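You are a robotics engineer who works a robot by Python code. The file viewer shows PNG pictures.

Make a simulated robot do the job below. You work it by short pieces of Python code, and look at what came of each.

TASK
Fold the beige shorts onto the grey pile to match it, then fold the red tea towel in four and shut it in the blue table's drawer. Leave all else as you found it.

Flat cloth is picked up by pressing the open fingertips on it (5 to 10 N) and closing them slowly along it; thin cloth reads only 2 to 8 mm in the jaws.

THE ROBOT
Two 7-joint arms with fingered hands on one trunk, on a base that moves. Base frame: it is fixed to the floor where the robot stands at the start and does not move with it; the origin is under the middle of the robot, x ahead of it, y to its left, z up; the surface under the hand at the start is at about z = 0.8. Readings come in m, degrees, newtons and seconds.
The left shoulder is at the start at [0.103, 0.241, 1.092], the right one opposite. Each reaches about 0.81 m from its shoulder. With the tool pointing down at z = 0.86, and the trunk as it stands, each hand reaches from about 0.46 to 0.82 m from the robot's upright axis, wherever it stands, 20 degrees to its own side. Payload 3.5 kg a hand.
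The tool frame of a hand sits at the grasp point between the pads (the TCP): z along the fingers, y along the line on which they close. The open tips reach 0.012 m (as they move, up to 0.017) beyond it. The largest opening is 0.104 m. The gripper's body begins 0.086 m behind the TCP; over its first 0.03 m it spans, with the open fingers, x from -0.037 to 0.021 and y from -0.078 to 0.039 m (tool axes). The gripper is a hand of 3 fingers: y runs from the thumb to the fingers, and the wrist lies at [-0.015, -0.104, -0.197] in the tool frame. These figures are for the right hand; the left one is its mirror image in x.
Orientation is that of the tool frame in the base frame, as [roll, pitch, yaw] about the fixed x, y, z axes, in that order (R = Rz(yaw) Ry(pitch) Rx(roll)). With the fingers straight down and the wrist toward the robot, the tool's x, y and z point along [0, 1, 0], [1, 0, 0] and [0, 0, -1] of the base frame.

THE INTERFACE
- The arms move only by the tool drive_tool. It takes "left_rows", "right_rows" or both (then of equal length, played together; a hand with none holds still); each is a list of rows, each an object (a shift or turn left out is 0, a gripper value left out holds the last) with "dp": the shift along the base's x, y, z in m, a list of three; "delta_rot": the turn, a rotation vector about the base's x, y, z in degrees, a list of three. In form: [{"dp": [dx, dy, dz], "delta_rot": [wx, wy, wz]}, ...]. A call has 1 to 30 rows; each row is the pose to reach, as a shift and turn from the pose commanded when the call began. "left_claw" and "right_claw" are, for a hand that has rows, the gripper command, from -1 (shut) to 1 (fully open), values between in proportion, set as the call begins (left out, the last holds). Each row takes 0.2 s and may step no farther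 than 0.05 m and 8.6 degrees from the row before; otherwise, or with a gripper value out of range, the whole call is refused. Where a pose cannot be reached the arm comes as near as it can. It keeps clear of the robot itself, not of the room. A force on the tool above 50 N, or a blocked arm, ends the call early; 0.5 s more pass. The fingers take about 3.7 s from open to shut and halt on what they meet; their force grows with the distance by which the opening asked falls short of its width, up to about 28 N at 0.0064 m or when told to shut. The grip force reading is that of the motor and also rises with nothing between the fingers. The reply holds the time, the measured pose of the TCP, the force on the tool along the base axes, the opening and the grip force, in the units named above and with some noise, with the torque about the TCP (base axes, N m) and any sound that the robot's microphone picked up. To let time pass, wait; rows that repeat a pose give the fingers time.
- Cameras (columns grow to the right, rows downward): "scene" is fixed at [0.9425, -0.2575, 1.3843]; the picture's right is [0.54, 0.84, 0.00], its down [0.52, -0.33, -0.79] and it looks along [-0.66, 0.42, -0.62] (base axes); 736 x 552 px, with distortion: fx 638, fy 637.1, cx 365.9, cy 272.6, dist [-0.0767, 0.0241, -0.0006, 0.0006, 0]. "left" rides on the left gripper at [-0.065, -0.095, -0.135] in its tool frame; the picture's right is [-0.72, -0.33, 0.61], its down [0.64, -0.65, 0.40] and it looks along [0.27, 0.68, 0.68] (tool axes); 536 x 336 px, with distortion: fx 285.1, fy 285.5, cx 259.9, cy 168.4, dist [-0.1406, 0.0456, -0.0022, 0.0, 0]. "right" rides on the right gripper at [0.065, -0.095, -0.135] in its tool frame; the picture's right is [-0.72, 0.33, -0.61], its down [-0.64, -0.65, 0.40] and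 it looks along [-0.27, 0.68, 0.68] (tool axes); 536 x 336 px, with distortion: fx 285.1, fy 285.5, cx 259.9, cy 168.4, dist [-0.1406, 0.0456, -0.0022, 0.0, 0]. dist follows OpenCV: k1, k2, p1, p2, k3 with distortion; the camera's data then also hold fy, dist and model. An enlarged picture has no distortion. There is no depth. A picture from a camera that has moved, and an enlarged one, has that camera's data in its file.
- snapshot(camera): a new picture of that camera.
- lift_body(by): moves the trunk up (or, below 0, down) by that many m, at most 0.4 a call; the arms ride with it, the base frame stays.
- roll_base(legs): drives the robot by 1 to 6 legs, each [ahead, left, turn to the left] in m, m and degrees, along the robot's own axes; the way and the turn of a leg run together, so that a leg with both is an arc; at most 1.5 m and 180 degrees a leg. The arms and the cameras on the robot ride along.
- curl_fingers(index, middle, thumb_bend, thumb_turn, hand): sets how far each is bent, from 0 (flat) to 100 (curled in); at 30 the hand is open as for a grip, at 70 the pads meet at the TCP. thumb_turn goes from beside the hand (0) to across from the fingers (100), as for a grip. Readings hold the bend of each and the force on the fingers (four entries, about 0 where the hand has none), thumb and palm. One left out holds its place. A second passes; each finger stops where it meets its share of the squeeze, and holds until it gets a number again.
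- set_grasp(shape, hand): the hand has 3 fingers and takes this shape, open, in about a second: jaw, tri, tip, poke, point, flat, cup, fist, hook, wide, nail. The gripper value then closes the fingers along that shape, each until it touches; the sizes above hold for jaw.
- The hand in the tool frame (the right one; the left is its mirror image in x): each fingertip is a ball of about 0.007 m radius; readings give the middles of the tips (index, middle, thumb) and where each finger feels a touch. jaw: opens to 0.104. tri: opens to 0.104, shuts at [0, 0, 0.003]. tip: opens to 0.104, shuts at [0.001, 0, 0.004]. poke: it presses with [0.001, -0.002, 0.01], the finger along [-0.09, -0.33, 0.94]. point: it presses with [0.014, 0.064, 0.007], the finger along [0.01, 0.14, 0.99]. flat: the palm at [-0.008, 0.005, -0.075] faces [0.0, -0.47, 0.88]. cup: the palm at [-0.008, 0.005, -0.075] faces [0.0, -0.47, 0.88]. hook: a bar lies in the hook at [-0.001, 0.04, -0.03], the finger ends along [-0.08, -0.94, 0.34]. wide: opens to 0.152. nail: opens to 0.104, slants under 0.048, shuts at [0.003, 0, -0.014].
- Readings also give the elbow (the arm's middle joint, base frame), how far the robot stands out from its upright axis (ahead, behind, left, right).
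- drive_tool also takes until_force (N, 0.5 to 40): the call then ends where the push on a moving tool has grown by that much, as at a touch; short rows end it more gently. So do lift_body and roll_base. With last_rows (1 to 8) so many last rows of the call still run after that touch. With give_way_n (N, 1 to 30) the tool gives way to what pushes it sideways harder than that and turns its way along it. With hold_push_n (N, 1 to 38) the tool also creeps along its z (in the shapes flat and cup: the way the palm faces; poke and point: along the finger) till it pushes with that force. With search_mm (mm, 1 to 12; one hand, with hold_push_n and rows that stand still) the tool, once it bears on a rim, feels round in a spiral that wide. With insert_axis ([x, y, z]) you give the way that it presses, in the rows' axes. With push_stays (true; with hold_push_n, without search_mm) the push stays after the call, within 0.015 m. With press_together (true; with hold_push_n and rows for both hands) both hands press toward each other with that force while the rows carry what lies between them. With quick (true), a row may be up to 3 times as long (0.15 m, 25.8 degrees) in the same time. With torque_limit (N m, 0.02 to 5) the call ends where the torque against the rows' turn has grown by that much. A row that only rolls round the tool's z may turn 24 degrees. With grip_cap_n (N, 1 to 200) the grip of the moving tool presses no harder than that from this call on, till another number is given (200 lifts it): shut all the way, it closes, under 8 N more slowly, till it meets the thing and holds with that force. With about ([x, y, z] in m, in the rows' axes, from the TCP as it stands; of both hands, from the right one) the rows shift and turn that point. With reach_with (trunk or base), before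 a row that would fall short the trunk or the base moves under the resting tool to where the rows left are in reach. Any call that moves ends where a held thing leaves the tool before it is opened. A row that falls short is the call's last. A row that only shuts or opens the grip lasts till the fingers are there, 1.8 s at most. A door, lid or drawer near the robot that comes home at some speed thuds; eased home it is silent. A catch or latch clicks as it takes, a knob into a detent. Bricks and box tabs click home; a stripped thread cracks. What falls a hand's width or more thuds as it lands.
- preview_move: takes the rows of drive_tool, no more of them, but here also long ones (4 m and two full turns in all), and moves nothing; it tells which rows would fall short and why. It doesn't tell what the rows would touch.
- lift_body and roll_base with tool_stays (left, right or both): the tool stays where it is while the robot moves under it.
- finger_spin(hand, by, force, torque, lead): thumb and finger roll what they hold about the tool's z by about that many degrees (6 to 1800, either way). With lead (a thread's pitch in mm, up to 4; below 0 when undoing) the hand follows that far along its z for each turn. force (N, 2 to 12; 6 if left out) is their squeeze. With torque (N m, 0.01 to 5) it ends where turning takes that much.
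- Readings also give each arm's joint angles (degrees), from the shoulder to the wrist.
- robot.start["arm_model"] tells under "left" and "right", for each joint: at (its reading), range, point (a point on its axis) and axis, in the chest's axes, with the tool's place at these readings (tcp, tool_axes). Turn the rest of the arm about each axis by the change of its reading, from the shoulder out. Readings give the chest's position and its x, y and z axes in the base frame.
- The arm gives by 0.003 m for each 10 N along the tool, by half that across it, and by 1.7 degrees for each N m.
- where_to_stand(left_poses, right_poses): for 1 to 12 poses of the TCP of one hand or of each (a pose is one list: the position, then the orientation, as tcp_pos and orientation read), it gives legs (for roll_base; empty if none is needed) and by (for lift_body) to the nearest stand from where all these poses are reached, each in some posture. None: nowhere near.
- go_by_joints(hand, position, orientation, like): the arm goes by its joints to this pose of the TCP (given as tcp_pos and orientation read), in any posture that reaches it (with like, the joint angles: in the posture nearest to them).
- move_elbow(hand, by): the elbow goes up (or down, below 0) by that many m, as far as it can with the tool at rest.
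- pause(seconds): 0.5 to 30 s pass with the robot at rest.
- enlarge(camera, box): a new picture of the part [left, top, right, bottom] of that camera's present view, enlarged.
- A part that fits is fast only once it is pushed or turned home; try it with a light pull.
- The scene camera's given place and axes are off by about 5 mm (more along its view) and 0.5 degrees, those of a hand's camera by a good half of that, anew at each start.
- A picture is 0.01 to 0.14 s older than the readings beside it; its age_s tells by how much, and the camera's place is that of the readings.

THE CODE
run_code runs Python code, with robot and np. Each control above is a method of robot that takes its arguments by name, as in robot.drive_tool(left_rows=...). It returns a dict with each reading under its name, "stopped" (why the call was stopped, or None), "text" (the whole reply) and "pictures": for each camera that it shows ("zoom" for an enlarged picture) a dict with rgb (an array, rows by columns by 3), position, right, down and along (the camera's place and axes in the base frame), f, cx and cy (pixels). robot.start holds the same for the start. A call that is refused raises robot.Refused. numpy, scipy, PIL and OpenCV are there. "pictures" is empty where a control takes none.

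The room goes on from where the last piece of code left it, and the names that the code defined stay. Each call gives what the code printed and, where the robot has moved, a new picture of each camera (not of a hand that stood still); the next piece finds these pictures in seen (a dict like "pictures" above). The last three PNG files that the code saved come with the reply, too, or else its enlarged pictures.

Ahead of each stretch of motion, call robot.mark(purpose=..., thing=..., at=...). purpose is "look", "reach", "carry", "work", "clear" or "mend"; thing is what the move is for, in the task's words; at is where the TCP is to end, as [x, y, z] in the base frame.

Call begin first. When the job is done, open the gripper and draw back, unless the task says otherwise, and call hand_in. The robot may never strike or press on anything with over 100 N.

Request:
begin()

```text
The code runs in /workdir/runs/start0.
t: 0.0
left_tcp_pos: [0.3805, 0.4341, 1.0468]
left_orientation: [-179.9, -0.1, 89.9]
left_force: [0.0, 0.0, 0.0]
left_moment: [0.0, 0.0, 0.0]
left_opening: 0.1036
left_grasp_force: 0.1
left_shape: jaw
left_bend: [30.0, 30.0, 30.0, 97.0]
left_finger forces: [0.0, 0.1, 0.1, 0.0, 0.1, 0.1]
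left_fingertips: [[-0.0063, 0.0579, 0.0034], [0.0112, 0.0592, 0.0045], [0.0004, -0.0595, 0.0018]]
left_joint angles: [-17.4, 77.8, 74.7, 126.9, 90.2, -98.0, 25.2]
left_elbow: [0.091, 0.541, 1.056]
right_tcp_pos: [0.4053, 0.0603, 1.0515]
right_orientation: [-180.0, 0.0, 89.9]
right_force: [0.0, 0.0, 0.0]
right_moment: [0.0, 0.0, 0.0]
right_opening: 0.1036
right_grasp_force: 0.0
right_shape: jaw
right_bend: [30.0, 30.0, 30.0, 97.0]
right_finger forces: [0.1, 0.0, 0.1, 0.1, 0.0, 0.0]
right_fingertips: [[0.0061, 0.0581, 0.0035], [-0.0112, 0.0582, 0.0043], [0.0006, -0.059, 0.0014]]
right_joint angles: [135.3, 3.1, -84.5, 109.7, -93.0, 96.6, -73.8]
right_elbow: [0.359, -0.2291, 1.254]
trunk travel left (down, up): [-0.19, 0.564]
robot x, y, heading: [0.0011, 0.0002, -0.3]
stands out: [0.48, 0.24, 0.6, 0.3]
chest position: [0.0835, -0.0, 1.0963]
chest axes: [[0.9727, 0.0, -0.2319], [0.0, 1.0, 0.0], [0.2319, 0.0, 0.9727]]
at 0 s; pictures: scene, right, left
```

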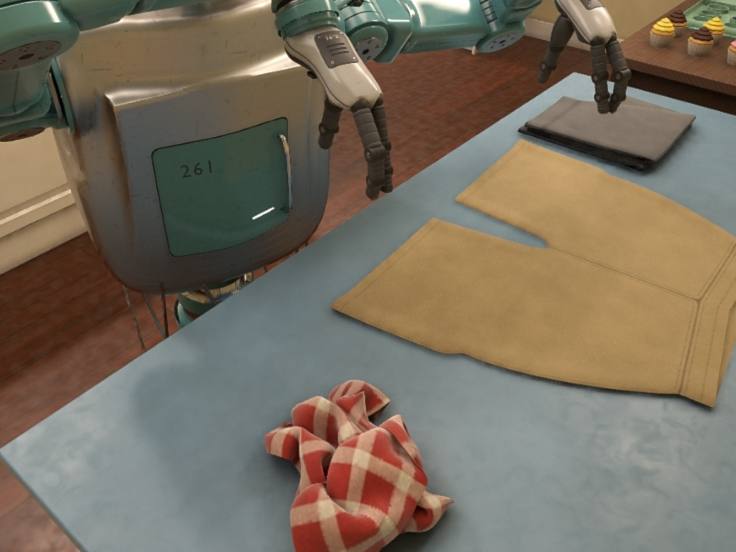

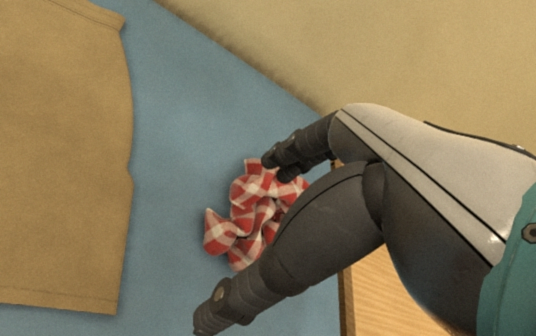

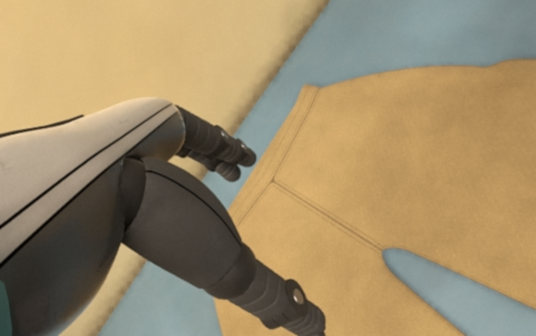

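```python
import cv2, json
from PIL import Image
print(robot.start.keys())
for k,v in robot.start['pictures'].items():
    print(k, {a:(b if a!='rgb' else b.shape) for a,b in v.items()})
print(robot.start['arm_model'])
z=robot.enlarge(camera='scene', box=[490,60,736,244])
print({a:(b if a!='rgb' else b.shape) for a,b in z['pictures']['zoom'].items()})
```

```text
dict_keys(['stopped', 'text', 't', 'left_tcp_pos', 'left_orientation', 'left_force', 'left_moment', 'left_opening', 'left_grasp_force', 'left_shape', 'left_bend', 'left_finger forces', 'left_fingertips', 'left_joint angles', 'left_elbow', 'right_tcp_pos', 'right_orientation', 'right_force', 'right_moment', 'right_opening', 'right_grasp_force', 'right_shape', 'right_bend', 'right_finger forces', 'right_fingertips', 'right_joint angles', 'right_elbow', 'trunk travel left (down, up)', 'robot x, y, heading', 'stands out', 'chest position', 'chest axes', 'pictures', 'arm_model'])
scene {'position': array([ 0.9425, -0.2575,  1.3843]), 'right': array([0.536 , 0.8442, 0.    ]), 'down': array([ 0.5219, -0.3313, -0.786 ]), 'along': array([-0.6636,  0.4213, -0.6182]), 'f': 638.0, 'cx': 365.9, 'cy': 272.6, 'fy': 637.1, 'dist': array([-0.0767,  0.0241, -0.0006,  0.0006,  0.    ]), 'model': 'radial', 'age_s': 0.024, 'rgb': (552, 736, 3)}
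right {'position': array([0.3117, 0.1251, 1.1874]), 'right': array([ 0.3262, -0.7194,  0.6131]), 'down': array([-0.6536, -0.6402, -0.4037]), 'along': array([ 0.6831, -0.2691, -0.679 ]), 'f': 285.1, 'cx': 259.9, 'cy': 168.4, 'fy': 285.5, 'dist': array([-0.1406,  0.0456, -0.0022,  0.    ,  0.    ]), 'model': 'radial', 'age_s': 0.04, 'rgb': (336, 536, 3)}
left {'position': array([0.2851, 0.3706, 1.1816]), 'right': array([-0.3286, -0.718 , -0.6135]), 'down': array([-0.6533,  0.642 , -0.4013]), 'along': array([ 0.682 ,  0.2689, -0.68  ]), 'f': 285.1, 'cx': 259.9, 'cy': 168.4, 'fy': 285.5, 'dist': array([-0.1406,  0.0456, -0.0022,  0.    ,  0.    ]), 'model': 'radial', 'age_s': 0.03, 'rgb': (336, 536, 3)}
{'left': {'at': [-17.39, 77.81, 74.71, 126.91, 90.24, -98.03, 25.2], 'range': [[-66.0, 170.0], [-23.0, 147.0], [-147.0, 147.0], [2.0, 144.0], [-164.0, 164.0], [-115.0, 115.0], [-172.0, 172.0]], 'point': [[0.02, 0.1735, 0.0], [0.02, 0.2405, 0.0], [0.0143, 0.329, -0.0182], [0.0163, 0.5412, -0.0372], [0.0654, 0.5294, 0.0416], [0.1534, 0.4491, 0.1888], [0.1957, 0.4491, 0.1537]], 'axis': [[0.0, -1.0, 0.0], [0.9543, 0.0, -0.2989], [0.0631, -0.9775, 0.2015], [0.8435, -0.0557, -0.5343], [-0.4645, 0.4241, -0.7774], [-0.2734, -0.9036, -0.3297], [-0.7692, -0.0004, 0.639]], 'slides': [False, False, False, False, False, False, False], 'tcp': [0.3003, 0.4341, 0.0208], 'tool_axes': [[0.0015, 1.0, 0.0024], [0.9732, -0.002, 0.2298], [0.2298, 0.002, -0.9732]]}, 'right': {'at': [135.31, 3.15, -84.51, 109.67, -93.05, 96.63, -73.81], 'range': [[-66.0, 170.0], [-23.0, 147.0], [-147.0, 147.0], [2.0, 144.0], [-164.0, 164.0], [-115.0, 115.0], [-172.0, 172.0]], 'point': [[0.02, -0.1735, 0.0], [0.02, -0.2405, 0.0], [0.0835, -0.2455, 0.0642], [0.2309, -0.2285, 0.2171], [0.2261, -0.1354, 0.225], [0.1761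, 0.0453, 0.1987], [0.2185, 0.0453, 0.1636]], 'axis': [[0.0, -1.0, 0.0], [0.7109, 0.0, -0.7033], [0.7022, -0.0549, 0.7099], [-0.7114, -0.0956, 0.6963], [-0.2642, 0.9544, -0.1389], [-0.6126, -0.2773, -0.7402], [0.7705, -0.0005, -0.6375]], 'slides': [False, False, False, False, False, False, False], 'tcp': [0.3234, 0.0604, 0.031], 'tool_axes': [[0.0014, 1.0, 0.001], [0.9728, -0.0016, 0.2317], [0.2317, 0.0006, -0.9728]]}}
{'position': array([ 0.9425, -0.2575,  1.3843]), 'right': array([0.536 , 0.8442, 0.    ]), 'down': array([ 0.5219, -0.3313, -0.786 ]), 'along': array([-0.6636,  0.4213, -0.6182]), 'f': 1828.1, 'cx': -356.7, 'cy': 630.3, 'age_s': 0.024, 'rgb': (550, 736, 3)}
at 0 s; pictures: 002_zoom.png
```

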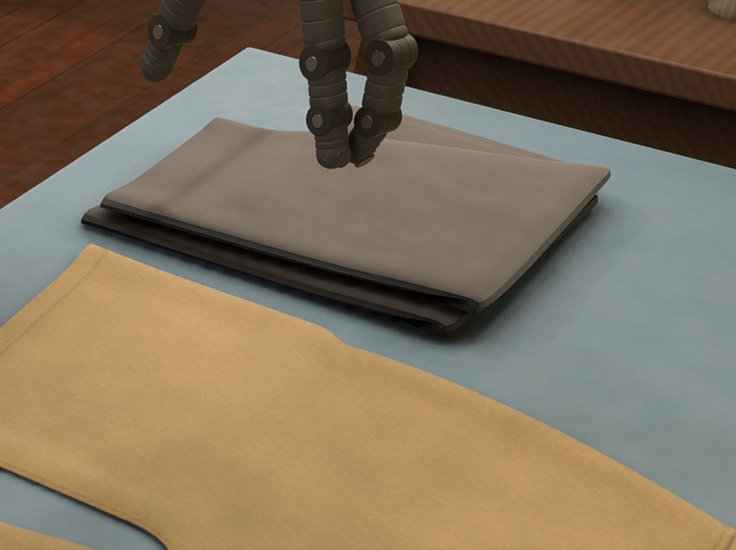

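```python
def rays(cam, px):
    px=np.atleast_2d(np.array(px,float))
    fx=cam['f']; fy=cam.get('fy',fx)
    if 'dist' in cam and cam['dist'] is not None:
        K=np.array([[fx,0,cam['cx']],[0,fy,cam['cy']],[0,0,1]])
        n=cv2.undistortPointsIter(px.reshape(-1,1,2),K,np.array(cam['dist'],float),None,None,(3,100,1e-9)).reshape(-1,2)
    else:
        n=np.stack([(px[:,0]-cam['cx'])/fx,(px[:,1]-cam['cy'])/fy],1)
    d=n[:,:1]*np.array(cam['right'])+n[:,1:]*np.array(cam['down'])+np.array(cam['along'])
    return d
def onz(cam, px, z=0.8):
    d=rays(cam,px); p=np.array(cam['position'])
    t=(z-p[2])/d[:,2]
    return p+d*t[:,None]
def proj(cam, P):
    P=np.atleast_2d(np.array(P,float))-np.array(cam['position'])
    x=P@np.array(cam['right']); y=P@np.array(cam['down']); w=P@np.array(cam['along'])
    w=np.where(w<1e-3,np.nan,w)
    x=x/w;y=y/w
    if 'dist' in cam:
        k1,k2,p1,p2,k3=cam['dist']; r2=x*x+y*y
        f=1+k1*r2+k2*r2*r2+k3*r2**3
        x,y=x*f+2*p1*x*y+p2*(r2+2*x*x), y*f+p1*(r2+2*y*y)+2*p2*x*y
    return np.stack([x*cam['f']+cam['cx'], y*cam.get('fy',cam['f'])+cam['cy']],1)
def topview(cam, xr=(0.25,1.1), yr=(-0.6,0.8), z=0.8, res=0.0012, grid=0.1, name=None):
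    # up = +x, left = +y
    xs=np.arange(xr[1],xr[0],-res); ys=np.arange(yr[1],yr[0],-res)
    X,Y=np.meshgrid(xs,ys,indexing='ij')
    P=np.stack([X.ravel(),Y.ravel(),np.full(X.size,z)],1)
    uv=np.nan_to_num(proj(cam,P),nan=-10).astype(np.float32)
    im=cv2.remap(np.ascontiguousarray(cam['rgb']),uv[:,0].reshape(X.shape),uv[:,1].reshape(X.shape),cv2.INTER_CUBIC)
    if grid:
        ov=im.copy()
        for x in np.arange(np.ceil(xr[0]/grid)*grid,xr[1],grid):
            r=int(round((xr[1]-x)/res)); cv2.line(ov,(0,r),(im.shape[1],r),(255,255,255),1)
        for y in np.arange(np.ceil(yr[0]/grid)*grid,yr[1],grid):
            c=int(round((yr[1]-y)/res)); cv2.line(ov,(c,0),(c,im.shape[0]),(255,255,255),1)
        im=cv2.addWeighted(im,0.7,ov,0.3,0)
        for x in np.arange(np.ceil(xr[0]/grid)*grid,xr[1],grid):
            r=int(round((xr[1]-x)/res)); cv2.putText(im,'%.2f'%x,(2,r-2),0,0.4,(255,255,0),1)
        for y in np.arange(np.ceil(yr[0]/grid)*grid,yr[1],grid):
            c=int(round((yr[1]-y)/res)); cv2.putText(im,'%.2f'%y,(c+2,12),0,0.4,(255,255,0),1)
    if name: Image.fromarray(im).save(name)
    return im
S0=robot.start['pictures']
topview(S0['scene'],name='top_scene.png',yr=(-0.7,0.9),xr=(0.2,1.1),res=0.0014)
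topview(S0['right'],name='top_right.png',yr=(-0.9,0.7),xr=(0.1,1.2),res=0.0016)
topview(S0['left'],name='top_left.png',yr=(-0.4,1.0),xr=(0.1,1.2),res=0.0016)
```

```text
at 0 s; pictures: top_scene.png, top_right.png, top_left.png
```

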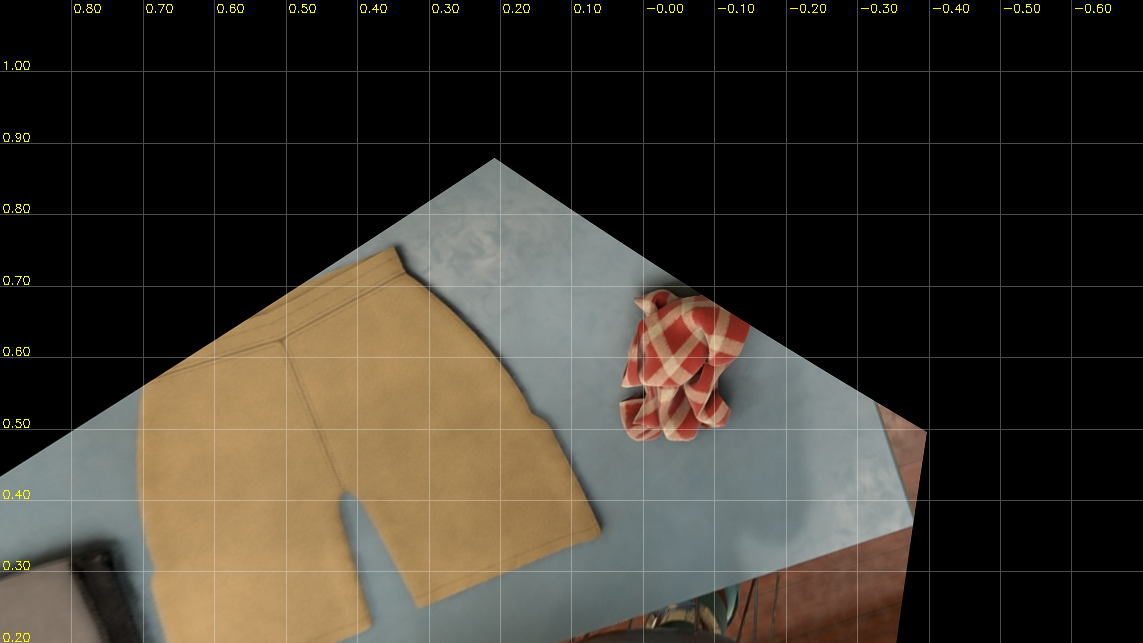

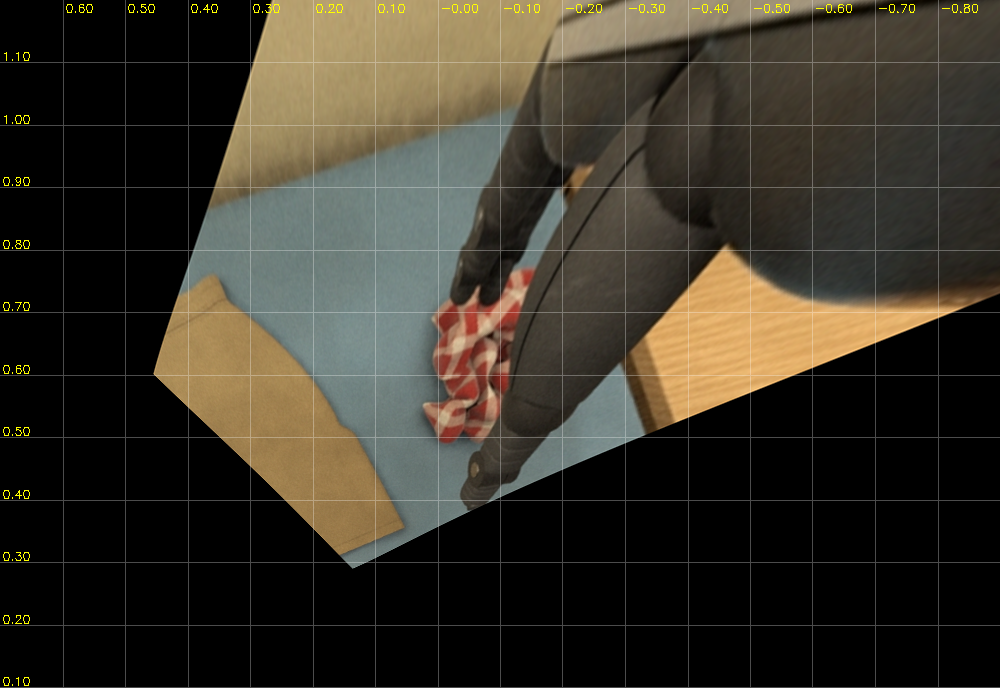

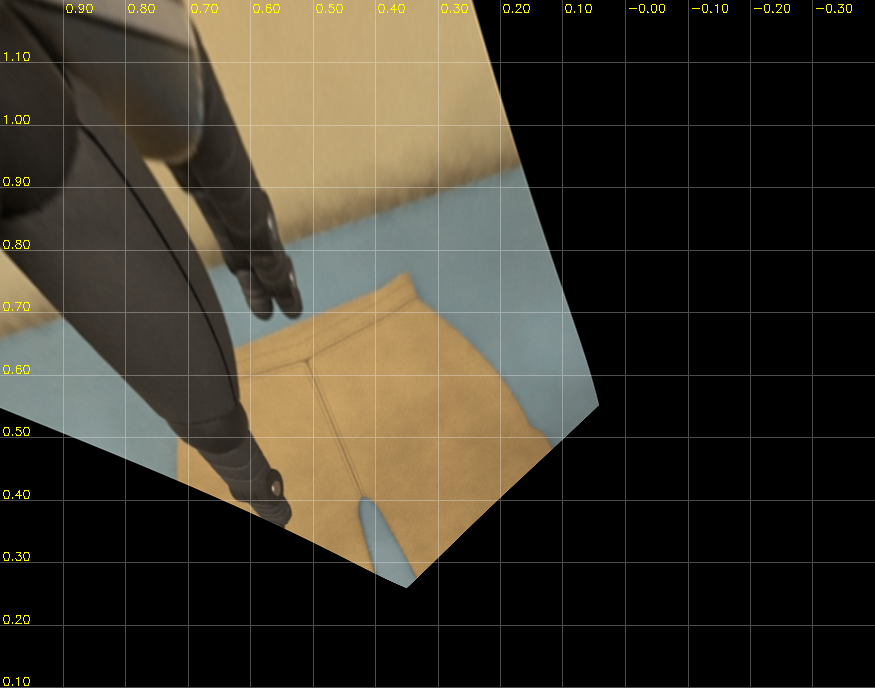

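```python
sc=S0['scene']
print(onz(sc,[[0,451],[576,72],[85,552],[736,116],[190,324]]))
z1=robot.enlarge(camera='scene', box=[505,80,705,200])['pictures']['zoom']
z2=robot.enlarge(camera='scene', box=[240,360,480,552])['pictures']['zoom']
z3=robot.enlarge(camera='scene', box=[0,230,400,552])['pictures']['zoom']
```

```text
[[ 0.36887738 -0.37753073  0.8       ]
 [-0.09383435  1.03002449  0.8       ]
 [ 0.53968187 -0.32421467  0.8       ]
 [ 0.2802059   1.1451464   0.8       ]
 [ 0.28289712 -0.12042247  0.8       ]]
at 0 s; pictures: 003_zoom.png, 004_zoom.png, 005_zoom.png
```

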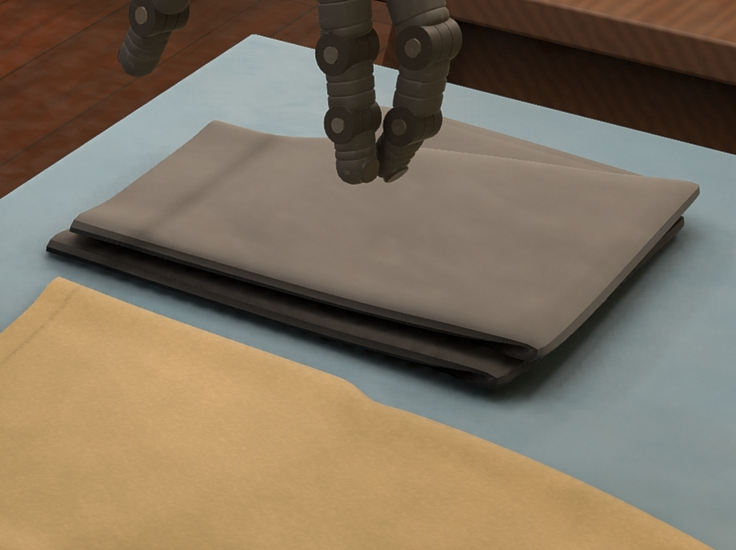

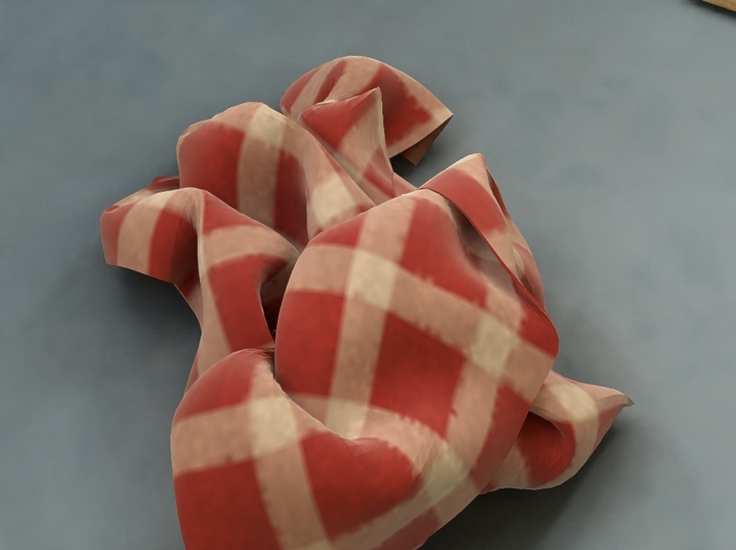

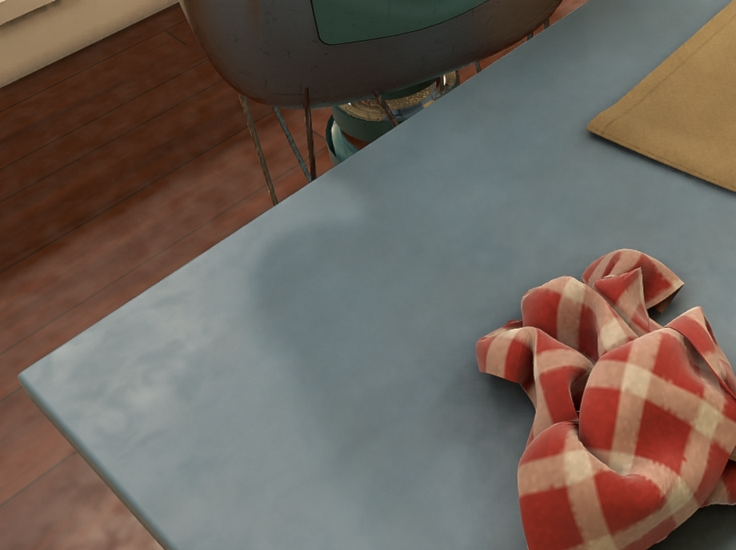

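```python
TH=np.radians(18.2)
RT=np.array([[np.cos(TH),-np.sin(TH),0],[np.sin(TH),np.cos(TH),0],[0,0,1]])
def T2B(p): return np.array(p,float)@RT.T
def B2T(p): return np.array(p,float)@RT
def tcam(cam):
    c=dict(cam)
    for k in ['position','right','down','along']: c[k]=B2T(cam[k])
    return c
def ttop(cam,name,ur=(0.15,1.0),vr=(-0.55,1.05),z=0.8,res=0.0014,grid=0.1):
    return topview(tcam(cam),xr=ur,yr=vr,z=z,res=res,grid=grid,name=name)
ttop(sc,'a.png')
ttop(z1,'b.png',ur=(0.2,0.7),vr=(0.5,1.05),z=0.83,res=0.0007,grid=0.05)
ttop(S0['left'],'c.png',ur=(0.3,1.1),vr=(-0.1,0.8),res=0.001)
np.set_printoptions(precision=4,suppress=True)
print(B2T(onz(z1,[[47,250],[497,390],[685,228]],0.802)))
for z in (0.82,0.83,0.84): print(z,B2T(onz(z1,[[75,220],[537,349],[699,184],[213,121],[385,107]],z)))
```

```text
[[0.2873 0.6005 0.802 ]
 [0.5511 0.6023 0.802 ]
 [0.5654 0.867  0.802 ]]
0.82 [[0.2969 0.6106 0.82  ]
 [0.5594 0.6236 0.82  ]
 [0.5604 0.8911 0.82  ]
 [0.2947 0.795  0.82  ]
 [0.3693 0.8853 0.82  ]]
0.83 [[0.3061 0.5902 0.83  ]
 [0.5639 0.603  0.83  ]
 [0.565  0.8658 0.83  ]
 [0.3039 0.7714 0.83  ]
 [0.3772 0.8601 0.83  ]]
0.84 [[0.3153 0.5698 0.84  ]
 [0.5685 0.5824 0.84  ]
 [0.5695 0.8404 0.84  ]
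 [0.3131 0.7478 0.84  ]
 [0.3851 0.8349 0.84  ]]
at 0 s; pictures: a.png, b.png, c.png
```

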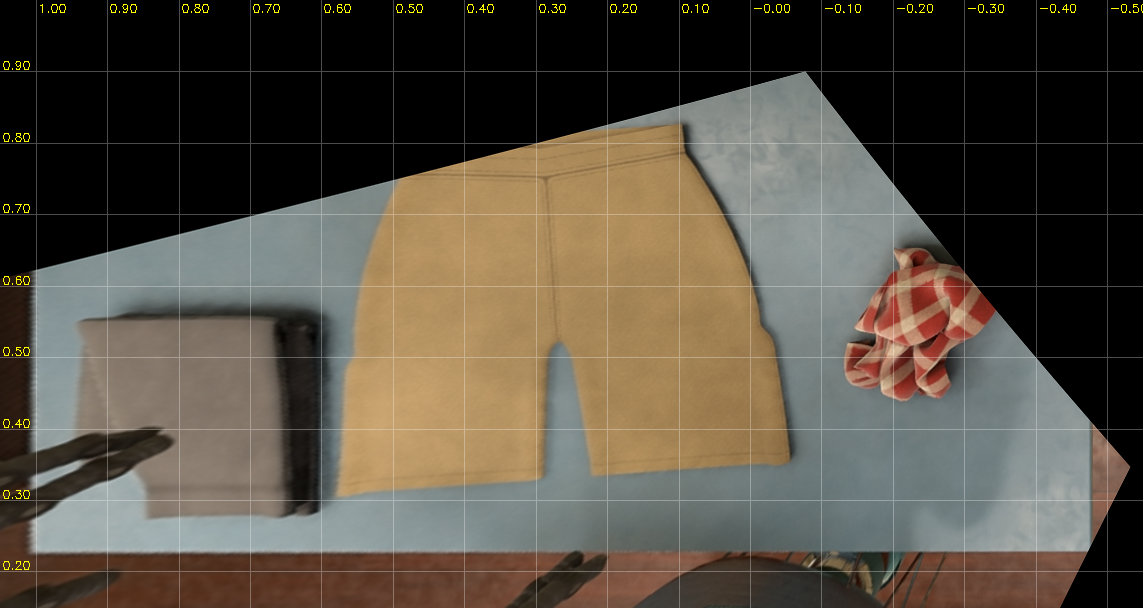

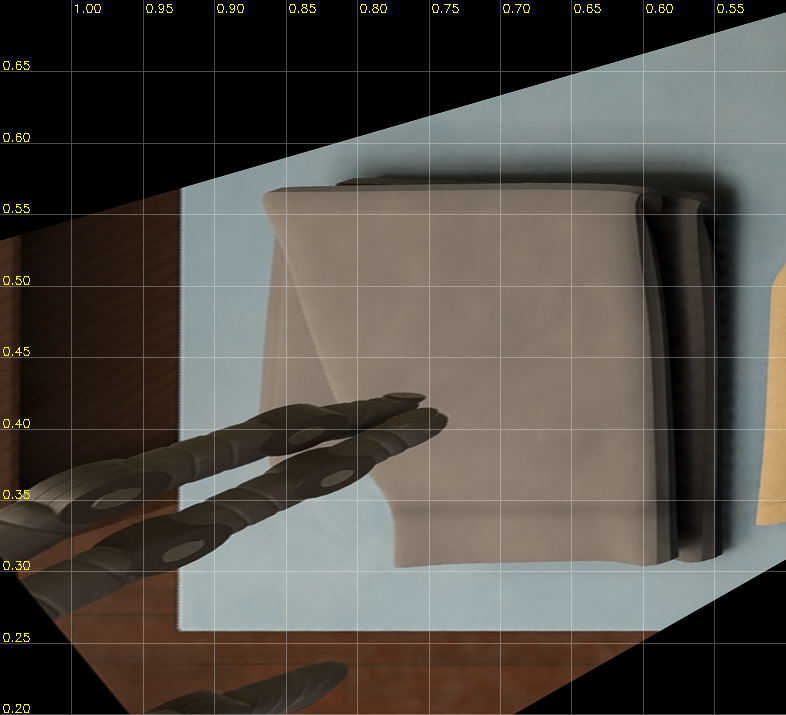

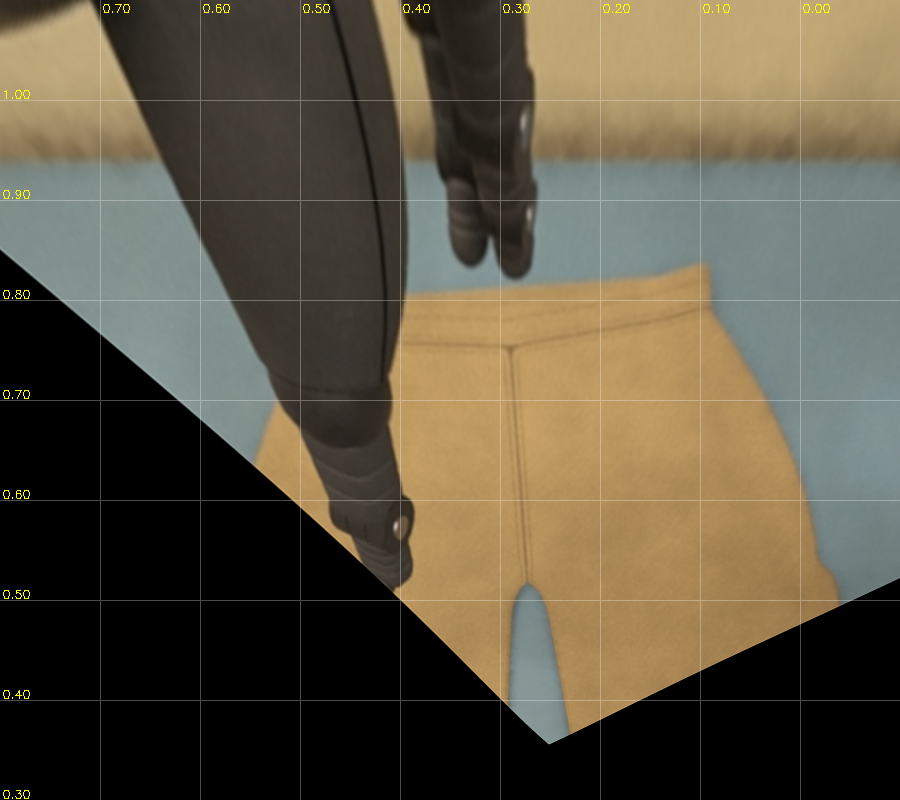

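```python
from scipy.spatial.transform import Rotation as Ro, Slerp
from scipy.optimize import least_squares
AM=robot.start['arm_model']
ST=robot.start
def fk(h,q):
    m=AM[h]; R=np.eye(3); t=np.zeros(3); pts=[]
    for i in range(7):
        a=np.array(m['axis'][i]); a=a/np.linalg.norm(a); p=np.array(m['point'][i])
        pts.append(R@p+t)
        Ri=Ro.from_rotvec(a*np.radians(q[i]-m['at'][i])).as_matrix()
        t=R@(p-Ri@p)+t; R=R@Ri
    return R@np.array(m['tcp'])+t, R@np.array(m['tool_axes']).T, np.array(pts)
def Rz(d): return Ro.from_euler('z',d,degrees=True).as_matrix()
def Ry(d): return Ro.from_euler('y',d,degrees=True).as_matrix()
def Rx(d): return Ro.from_euler('x',d,degrees=True).as_matrix()
RD=np.array([[0,1,0],[1,0,0],[0,0,-1.]])
def tool(yaw=0,tilt=0,roll=0):
    # table frame: yaw = direction of tool y (thumb->fingers) from +u; tilt>0: fingers point toward that direction; roll about that direction
    return Rz(yaw)@Rx(roll)@Ry(-tilt)@RD
def eul(R): return Ro.from_matrix(R).as_euler('xyz',degrees=True)
def Rof(e): return Ro.from_euler('xyz',e,degrees=True).as_matrix()
CH=(np.array(ST['chest position']),np.array(ST['chest axes']).T)
for h in ('left','right'):
    p,R,pts=fk(h,ST[h+'_joint angles'])
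    print(CH[1]@p+CH[0], eul(CH[1]@R)); print(pts@CH[1].T+CH[0])
print(tool(0,30)[:,2])
def rows_to(h,poses,st=None):
    st=st or ST
    p0=np.array(st[h+'_tcp_pos']); R0=Rof(st[h+'_orientation'])
    return [{'dp':(np.array(p)-p0).tolist(),'delta_rot':Ro.from_matrix(R@R0.T).as_rotvec(degrees=True).tolist()} for p,R in poses]
def asif(stand,p,R):
    # a table-frame pose seen from stand (u,v,heading), put into the present base pose
    x,y,hd=ST['robot x, y, heading']
    Q=Rz(hd)@Rz(-stand[2])
    return Q@(np.array(p)-np.array([stand[0],stand[1],0]))+np.array([x,y,0]), Q@R
def prev(stand,L=None,Rr=None):
    kw={}
    if L: kw['left_rows']=rows_to('left',[asif(stand,*a) for a in L])
    if Rr: kw['right_rows']=rows_to('right',[asif(stand,*a) for a in Rr])
    return robot.preview_move(**kw)
r=prev((0,0.2,-35),L=[((0.8,0.12,0.9),tool(-80)),((0.8,0.12,0.81),tool(-80))],Rr=[((0.375,-0.03,0.9),tool(-80)),((0.375,-0.03,0.81),tool(-80))])
print(r)
```

```text
[0.3806 0.4342 1.0469] [-179.8999   -0.1125   89.9136]
[[0.103  0.1735 1.0917]
 [0.103  0.2405 1.0917]
 [0.0932 0.329  1.0753]
 [0.0907 0.5412 1.0563]
 [0.1568 0.5294 1.1215]
 [0.2765 0.4492 1.2443]
 [0.3096 0.4492 1.2003]]
[0.4047 0.0607 1.0511] [-179.9249   -0.0164   89.9871]
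[[ 0.103  -0.1735  1.0917]
 [ 0.103  -0.2405  1.0917]
 [ 0.1796 -0.2454  1.1394]
 [ 0.3585 -0.2282  1.2539]
 [ 0.3555 -0.1351  1.2626]
 [ 0.3005  0.0455  1.2485]
 [ 0.3336  0.0455  1.2045]]
[ 0.5    0.    -0.866]
{'stopped': None, 'text': 'left hand would fall short: row 1, 2 (row 1: joint 1, 2 at its end (1 is at the shoulder); short by 0.009 m and 1.0 degrees; the last pose is in reach with the trunk moved by -0.15 m; with reach_with the robot looks for a place from which the rows are in reach)\nleft fingertips at the last pose, as now bent (base frame): [[0.741, 0.344, 0.807], [0.754, 0.356, 0.806], [0.663, 0.432, 0.808]]\nright fingertips at the last pose, as now bent (base frame): [[0.485, -0.012, 0.807], [0.474, -0.025, 0.806], [0.399, 0.067, 0.808]]', 'left hand would fall short': 'row 1, 2 (row 1: joint 1, 2 at its end (1 is at the shoulder); short by 0.009 m and 1.0 degrees; the last pose is in reach with the trunk moved by -0.15 m; with reach_with the robot looks for a place from which the rows are in reach)', 'left fingertips at the last pose, as now bent (base frame)': [[0.741, 0.344, 0.807], [0.754, 0.356, 0.806], [0.663, 0.432, 0.808]], 'right fingertips at the last pose, as now bent (base frame)': [[0.485, -0.012, 0.807], [0.474, -0.025, 0.806], [0.399, 0.067, 0.808]], 'pictures': {}}
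at 0 s; pictures: scene
```

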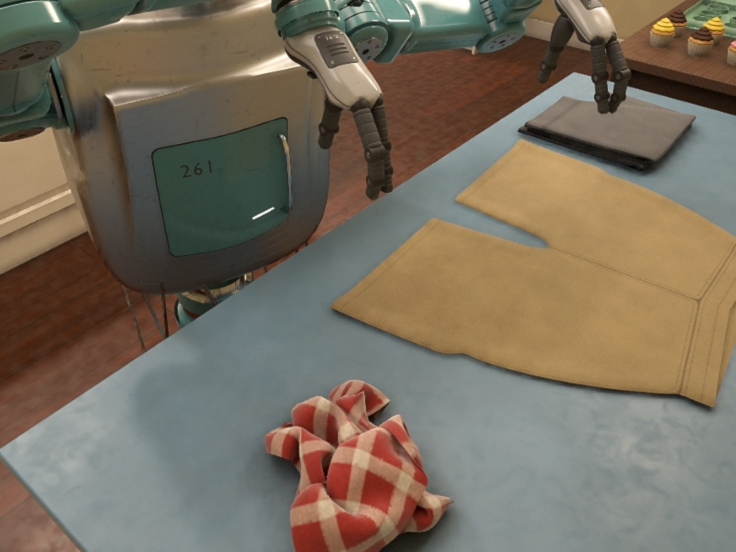

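```python
def rod(a,t):
    c,s=np.cos(t),np.sin(t); x,y,z=a; C=1-c
    return np.array([[c+x*x*C,x*y*C-z*s,x*z*C+y*s],[y*x*C+z*s,c+y*y*C,y*z*C-x*s],[z*x*C-y*s,z*y*C+x*s,c+z*z*C]])
MM={h:dict(a=np.array(AM[h]['axis'])/np.linalg.norm(AM[h]['axis'],axis=1)[:,None],p=np.array(AM[h]['point']),at=np.array(AM[h]['at']),rg=np.array(AM[h]['range']),tcp=np.array(AM[h]['tcp']),R=Ro.from_matrix(np.array(AM[h]['tool_axes']).T).as_matrix()) for h in AM}
def fkj(h,q):
    m=MM[h]; R=np.eye(3); t=np.zeros(3); P=np.zeros((7,3)); A=np.zeros((7,3))
    for i in range(7):
        P[i]=R@m['p'][i]+t; A[i]=R@m['a'][i]
        Ri=rod(m['a'][i],np.radians(q[i]-m['at'][i]))
        t=R@(m['p'][i]-Ri@m['p'][i])+t; R=R@Ri
    return R@m['tcp']+t,R@m['R'],P,A
def ik(h,p,R,q0,it=60):
    m=MM[h]; q=np.array(q0,float); mid=m['rg'].mean(1); half=(m['rg'][:,1]-m['rg'][:,0])/2
    for k in range(it):
        pp,RR,P,A=fkj(h,q)
        e=np.r_[p-pp,0.2*Ro.from_matrix(R@RR.T).as_rotvec()]
        J=np.vstack([np.cross(A,pp-P).T,0.2*A.T])
        Ji=J.T@np.linalg.inv(J@J.T+1e-4*np.eye(6))
        s=(q-mid)/half
        g=-0.15*s**5 if k<it-12 else 0*s
        dq=Ji@e+(np.eye(7)-Ji@J)@g
        dq*=min(1,0.35/(np.abs(dq).max()+1e-9))
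        q=np.clip(q+np.degrees(dq),m['rg'][:,0],m['rg'][:,1])
    pp,RR,P,A=fkj(h,q)
    err=np.linalg.norm(np.r_[p-pp,0.2*Ro.from_matrix(R@RR.T).as_rotvec()])
    return q,err,np.minimum(q-m['rg'][:,0],m['rg'][:,1]-q).min(),P
def chest_at(stand,ch=None):
    ch=ch or CH
    Q=Rz(stand[2]); return Q@ch[0]+np.array([stand[0],stand[1],0]), Q@ch[1]
def chk(h,stand,p,R,q0=None,ch=None):
    c,Q=chest_at(stand,ch)
    q,err,mg,P=ik(h,Q.T@(np.array(p)-c),Q.T@R,ST[h+'_joint angles'] if q0 is None else q0)
    W=P@Q.T+c
    return q,err,mg,W
for h in AM:
    p,R,P,A=fkj(h,MM[h]['at']); print(np.linalg.norm(P[3]-P[1]),np.linalg.norm(P[5]-P[3]), R.T@(P[5]-p), R.T@(P[6]-p), R.T@A[6])
    for e in (2,20,144):
        q=MM[h]['at'].copy(); q[3]=e; P=fkj(h,q)[2]; print(e,np.linalg.norm(P[5]-P[1]))
def show(h,stand,p,R,q0=None,ch=None):
    q,err,mg,W=chk(h,stand,p,R,q0,ch)
    print(h[0],stand,np.round(p,2),'err %.3f mg %.0f'%(err,mg),np.round(q),'elb',np.round(W[3],2),'wr',np.round(W[5],2)); return q
for hd in (-20,-40):
  for vb in (0.15,0.3):
    for yaw in (-90,-60):
      print('hd',hd,'yaw',yaw)
      show('left',(0,vb,hd),(0.8,0.12,0.81),tool(yaw))
      show('right',(0,vb,hd),(0.375,-0.03,0.81),tool(yaw))
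```

```text
0.3030148841228761 0.2799193098019499 [ 0.0152 -0.1044 -0.1972] [ 0.0152 -0.0713 -0.1534] [-0.     -0.6018 -0.7987]
2 0.5810018622186477
20 0.5812730754263328
144 0.23498494562807584
0.302911241125185 0.2798357375318599 [-0.0151 -0.1044 -0.1973] [-0.0151 -0.0713 -0.1533] [-0.      0.6018  0.7986]
2 0.5808114402737219
20 0.581089933247957
144 0.23495125419908308
hd -20 yaw -90
l (0, 0.15, -20) [0.8  0.12 0.81] err 0.243 mg 0 [-66. 147.  76.  19. 144. -69. -83.] elb [0.48 0.38 1.13] wr [0.75 0.38 1.17]
r (0, 0.15, -20) [ 0.38 -0.03  0.81] err 0.000 mg 18 [ 117.   -5. -118.  104.  -86.   95.   -5.] elb [ 0.31 -0.16  1.15] wr [0.36 0.07 1.01]
hd -20 yaw -60
l (0, 0.15, -20) [0.8  0.12 0.81] err 0.111 mg 0 [-66. 147.  57.  44. 145. -40. -46.] elb [0.48 0.39 1.13] wr [0.74 0.29 1.08]
r (0, 0.15, -20) [ 0.38 -0.03  0.81] err 0.000 mg 22 [ 119.   -1. -119.  118. -104.   92.  -21.] elb [ 0.3  -0.18  1.16] wr [0.31 0.05 1.01]
hd -20 yaw -90
l (0, 0.3, -20) [0.8  0.12 0.81] err 0.426 mg 0 [ -66.  147.   93.    2.  129.  -85. -100.] elb [0.47 0.53 1.14] wr [0.74 0.61 1.18]
r (0, 0.3, -20) [ 0.38 -0.03  0.81] err 0.000 mg 19 [ 117.   22. -122.  116. -102.   96.  -17.] elb [ 0.25 -0.14  1.14] wr [0.36 0.07 1.01]
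hd -20 yaw -60
l (0, 0.3, -20) [0.8  0.12 0.81] err 0.360 mg 0 [-66. 147.  67.  27. 134. -41. -34.] elb [0.48 0.53 1.13] wr [0.75 0.5  1.14]
r (0, 0.3, -20) [ 0.38 -0.03  0.81] err 0.000 mg 16 [ 113.   32. -119.  128. -123.   94.  -40.] elb [ 0.22 -0.18  1.12] wr [0.31 0.05 1.01]
hd -40 yaw -90
l (0, 0.15, -40) [0.8  0.12 0.81] err 0.119 mg 0 [-66. 135.  50.  24. 164. -69. -89.] elb [0.54 0.27 1.12] wr [0.81 0.23 1.11]
r (0, 0.15, -40) [ 0.38 -0.03  0.81] err 0.016 mg 0 [ 107.  -23. -109.   82.  -99.  104.  -24.] elb [ 0.22 -0.16  1.1 ] wr [0.37 0.06 1.01]
hd -40 yaw -60
l (0, 0.15, -40) [0.8  0.12 0.81] err 0.002 mg 0 [-66. 122.  49.  57. 141. -36. -45.] elb [0.53 0.34 1.11] wr [0.76 0.22 1.01]
r (0, 0.15, -40) [ 0.38 -0.03  0.81] err 0.000 mg 4 [ 112.  -19. -111.   98. -111.   93.  -41.] elb [ 0.21 -0.18  1.12] wr [0.31 0.05 1.01]
hd -40 yaw -90
l (0, 0.3, -40) [0.8  0.12 0.81] err 0.233 mg 0 [-66. 147.  72.   4. 149. -72. -80.] elb [0.53 0.36 1.13] wr [0.8  0.33 1.18]
r (0, 0.3, -40) [ 0.38 -0.03  0.81] err 0.000 mg 19 [ 113.   -4. -116.   92. -102.   93.  -34.] elb [ 0.18 -0.1   1.13] wr [0.36 0.07 1.01]
hd -40 yaw -60
l (0, 0.3, -40) [0.8  0.12 0.81] err 0.079 mg 0 [-66. 146.  48.  39. 148. -37. -37.] elb [0.53 0.36 1.12] wr [0.76 0.22 1.07]
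r (0, 0.3, -40) [ 0.38 -0.03  0.81] err 0.000 mg 29 [ 112.    6. -115.  106. -120.   85.  -53.] elb [ 0.15 -0.15  1.13] wr [0.31 0.05 1.01]
at 0 s; pictures: none, as the robot has not moved
```

```python
qR=np.array(ST['right_joint angles'])
pR,RR,_,_=fkj('right',qR)
Mi=np.diag([1,-1,1.])
import itertools
for sg in itertools.product([1,-1],repeat=4):
    q=qR*np.array([1,1,sg[0],1,sg[1],sg[2],sg[3]])
    p,R,_,_=fkj('left',q)
    if np.linalg.norm(p-Mi@pR)<0.02: print(sg,p,Mi@pR)
rng=np.random.default_rng(0)
def best(h,stand,p,R,n=12,ch=None):
    out=[]
    for i in range(n):
        rg=MM[h]['rg']; q0=rg[:,0]+(rg[:,1]-rg[:,0])*rng.uniform(0.1,0.9,7)
        q,err,mg,W=chk(h,stand,p,R,q0,ch)
        if err<0.003: out.append((mg,q,W))
    out.sort(key=lambda a:-a[0]); return out
for a in best('left',(0,0.2,-35),(0.8,0.12,0.81),tool(-70),30): print(round(a[0]),np.round(a[1]),a[2][3])
print()
for a in best('right',(0,0.2,-35),(0.375,-0.03,0.81),tool(-70),30): print(round(a[0]),np.round(a[1]),a[2][3])
```

```text
(1, 1, 1, 1) [ 0.3229 -0.0606  0.0307] [ 0.3229 -0.0607  0.0306]
29 [ 87.  10.  65.  31. -23. -79. -76.] [0.4993 0.2366 1.0223]
29 [ 95.   8.  92.  31. -49. -75. -82.] [0.5014 0.229  1.0467]
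29 [ 96.   8.  97.  31. -54. -73. -83.] [0.5021 0.229  1.0514]
29 [ 97.   8. 101.  31. -58. -73. -84.] [0.5027 0.2292 1.0547]
29 [ 78.  28. -15.  31.  54. -73. -54.] [0.5095 0.3006 1.0026]
29 [ 79.  30. -23.  31.  62. -72. -53.] [0.5112 0.3065 1.006 ]
29 [ 82.  33. -40.  31.  77. -67. -51.] [0.5148 0.3168 1.0155]
29 [ 82.  34. -41.  31.  78. -67. -51.] [0.5151 0.3175 1.0164]
29 [ 93.  38. -86.  31. 116. -56. -53.] [0.5219 0.3276 1.0476]
29 [ 99.   9. 109.  31. 114.  70.  95.] [0.5041 0.2308 1.062 ]
29 [  97.   38. -101.   31.  -50.   53.  125.] [0.5232 0.3258 1.0588]
29 [ 97.  38. -99.  31. -52.  54. 125.] [0.5231 0.3262 1.0573]
29 [ 95.  38. -94.  31. -56.  54. 126.] [0.5227 0.3268 1.054 ]
29 [ 91.  38. -78.  31. -70.  58. 128.] [0.521  0.3272 1.0419]
29 [  80.   31.  -28.   31. -114.   70.  128.] [0.5123 0.3097 1.0087]
29 [  81.   32.  -35.   31. -107.   69.  128.] [0.5138 0.3139 1.0126]
29 [  81.   32.  -33.   31. -109.   69.  128.] [0.5134 0.3129 1.0115]

15 [ 108.   -6. -110.  103.   69. -100.  146.] [ 0.2233 -0.1779  1.1068]
15 [ 108.   -6. -109.  103.   68. -100.  145.] [ 0.223  -0.1789  1.1041]
14 [ 114.   -9. -115.  103. -106.   93.  -32.] [ 0.2256 -0.1651  1.1355]
14 [ 114.   -9. -115.  103. -106.   93.  -32.] [ 0.2256 -0.1647  1.1362]
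14 [ 115.   -9. -115.  103. -106.   92.  -32.] [ 0.2257 -0.1641  1.1373]
14 [ 107.   -6. -109.  103.   68. -101.  145.] [ 0.2226 -0.18    1.1009]
14 [ 107.   -6. -109.  103.   68. -101.  145.] [ 0.2225 -0.1803  1.1001]
14 [ 107.   -6. -109.  103.   67. -101.  145.] [ 0.2225 -0.1803  1.0998]
14 [ 115.   -9. -116.  103. -105.   92.  -32.] [ 0.2258 -0.1625  1.1401]
at 0 s; pictures: none, as the robot has not moved
```

```python
qL0=np.array([90,35,-60,50,90,-70,-45.]); qR0=np.array([120,20,-100,100,-90,90,-100.])
def ubase(hd):
    a=np.radians(abs(hd)); sup=(0.16-0.04)*np.cos(a)+(0.18-0.04)*np.sin(a)+0.04
    return round(0.2325-0.035-sup,3)
print([(h,ubase(h)) for h in (0,-10,-18,-30,-45)])
for nm,B,A,RB,RA in [('start',(0.79,0.14,0.81),(0.385,0.0,0.81),tool(-75,0,-15),tool(80)),('end',(0.775,0.45,0.83),(0.35,0.54,0.83),tool(-90,20,-15),tool(90,-25))]:
  print(nm,RB[:,2],RA[:,2])
  for hd in (-18,-30,-42):
    for vb in (np.arange(0.1,0.35,0.07) if nm=='start' else np.arange(0.5,0.8,0.07)):
        s=(ubase(hd),round(vb,2),hd)
        a=chk('left',s,B,RB,qL0); b=chk('right',s,A,RA,qR0)
        print(s,'L %.3f %2.0f'%(a[1],a[2]),np.round(a[0]),'R %.3f %2.0f'%(b[1],b[2]),np.round(b[0]))
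```

```text
[(0, np.float64(0.038)), (-10, np.float64(0.015)), (-18, np.float64(0.0)), (-30, np.float64(-0.016)), (-45, np.float64(-0.026))]
start [-0.25   -0.067  -0.9659] [ 0.  0. -1.]
(np.float64(0.0), np.float64(0.1), -18) L 0.060  8 [ 92.  18. -56.  10.  98. -77. -68.] R 0.084  0 [  97.   26.  -99.  112.  -90.   45. -172.]
(np.float64(0.0), np.float64(0.17), -18) L 0.067  8 [ 92.  12. -58.  10.  99. -72. -63.] R 0.131  0 [  83.   37.  -81.  112.  -90.   60. -172.]
(np.float64(0.0), np.float64(0.24), -18) L 0.080  8 [ 91.   6. -60.  10. 100. -66. -59.] R 0.175  0 [  69.   42.  -61.  108.  -89.   73. -172.]
(np.float64(0.0), np.float64(0.31), -18) L 0.100  8 [ 91.  -0. -62.  10. 100. -61. -55.] R 0.217  0 [  61.   43.  -46.  101.  -88.   84. -172.]
(np.float64(-0.016), np.float64(0.1), -30) L 0.044  8 [ 90.  33. -48.  10.  93. -82. -70.] R 0.137  0 [  86.    6.  -84.   91.  -90.   61. -172.]
(np.float64(-0.016), np.float64(0.17), -30) L 0.047  8 [ 91.  27. -51.  10.  96. -77. -65.] R 0.170  0 [  80.   14.  -75.   91.  -90.   69. -172.]
(np.float64(-0.016), np.float64(0.24), -30) L 0.056  8 [ 91.  21. -55.  10.  98. -71. -61.] R 0.207  0 [  76.   19.  -65.   87.  -89.   78. -172.]
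(np.float64(-0.016), np.float64(0.31), -30) L 0.071  8 [ 91.  15. -58.  10.  99. -66. -56.] R 0.246  0 [  74.   21.  -57.   79.  -89.   86. -172.]
(np.float64(-0.025), np.float64(0.1), -42) L 0.042  0 [ 91.  46. -33.   2.  79. -89. -78.] R 0.192  0 [  82.  -15.  -79.   68.  -90.   69. -172.]
(np.float64(-0.025), np.float64(0.17), -42) L 0.040 24 [ 80.  47. -36.  26.  89. -84. -60.] R 0.221  0 [  81.   -9.  -73.   66.  -89.   76. -172.]
(np.float64(-0.025), np.float64(0.24), -42) L 0.036  8 [ 89.  36. -44.  10.  91. -77. -63.] R 0.258  0 [  81.   -5.  -67.   59.  -89.   82. -172.]
(np.float64(-0.025), np.float64(0.31), -42) L 0.047  8 [ 90.  30. -50.  10.  95. -72. -59.] R 0.312  0 [  84.   -7.  -62.   41.  -89.   87. -172.]
end [-0.2432 -0.342  -0.9077] [-0.     -0.4226 -0.9063]
(np.float64(0.0), np.float64(0.5), -18) L 0.068  8 [ 89.  13. -46.  10. 107. -78. -79.] R 0.036  0 [ 103.  -15.  -97.   90.  -90.   72. -172.]
(np.float64(0.0), np.float64(0.57), -18) L 0.078  8 [ 89.   7. -47.  10. 107. -71. -76.] R 0.040  0 [ 104.   -2.  -98.  103.  -90.   70. -172.]
(np.float64(0.0), np.float64(0.64), -18) L 0.096  8 [ 88.   1. -48.  10. 107. -65. -74.] R 0.056  0 [ 105.   11.  -99.  111.  -90.   70. -172.]
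(np.float64(0.0), np.float64(0.71), -18) L 0.121  8 [ 87.  -5. -48.  10. 107. -58. -71.] R 0.083  0 [ 104.   23.  -98.  116.  -90.   72. -172.]
(np.float64(0.0), np.float64(0.78), -18) L 0.155  8 [ 86. -12. -49.  10. 106. -51. -70.] R 0.121  0 [ 100.   35.  -94.  118.  -90.   75. -172.]
(np.float64(-0.016), np.float64(0.5), -30) L 0.062  1 [ 91.  26. -39.   3. 101. -88. -83.] R 0.128  0 [  98.  -23.  -93.   71.  -91.   76. -172.]
(np.float64(-0.016), np.float64(0.57), -30) L 0.057  8 [ 88.  22. -41.  10. 105. -77. -77.] R 0.095  0 [  99.  -18.  -94.   83.  -90.   76. -172.]
(np.float64(-0.016), np.float64(0.64), -30) L 0.070  8 [ 88.  16. -44.  10. 106. -70. -74.] R 0.107  0 [  99.   -6.  -93.   92.  -90.   76. -172.]
(np.float64(-0.016), np.float64(0.71), -30) L 0.090  8 [ 88.  10. -46.  10. 107. -63. -72.] R 0.130  0 [  98.    5.  -92.   97.  -90.   78. -172.]
(np.float64(-0.016), np.float64(0.78), -30) L 0.117  8 [ 88.   3. -46.  10. 107. -56. -70.] R 0.160  0 [  96.   15.  -89.   98.  -90.   81. -172.]
(np.float64(-0.025), np.float64(0.5), -42) L 0.046 25 [ 74.  48. -24.  27. 101. -89. -73.] R 0.255  0 [  95.  -23.  -93.   61.  -91.   78. -172.]
(np.float64(-0.025), np.float64(0.57), -42) L 0.049 20 [ 80.  41. -30.  22. 101. -85. -72.] R 0.198  0 [  96.  -23.  -92.   65.  -90.   79. -172.]
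(np.float64(-0.025), np.float64(0.64), -42) L 0.047  8 [ 87.  31. -36.  10. 102. -77. -76.] R 0.164  0 [  96.  -23.  -91.   71.  -90.   80. -172.]
(np.float64(-0.025), np.float64(0.71), -42) L 0.062  8 [ 87.  25. -39.  10. 105. -70. -73.] R 0.180  0 [  96.  -14.  -89.   76.  -90.   82. -172.]
(np.float64(-0.025), np.float64(0.78), -42) L 0.084  8 [ 88.  19. -42.  10. 106. -62. -71.] R 0.208  0 [  95.   -6.  -87.   76.  -90.   84. -172.]
at 0 s; pictures: none, as the robot has not moved
```

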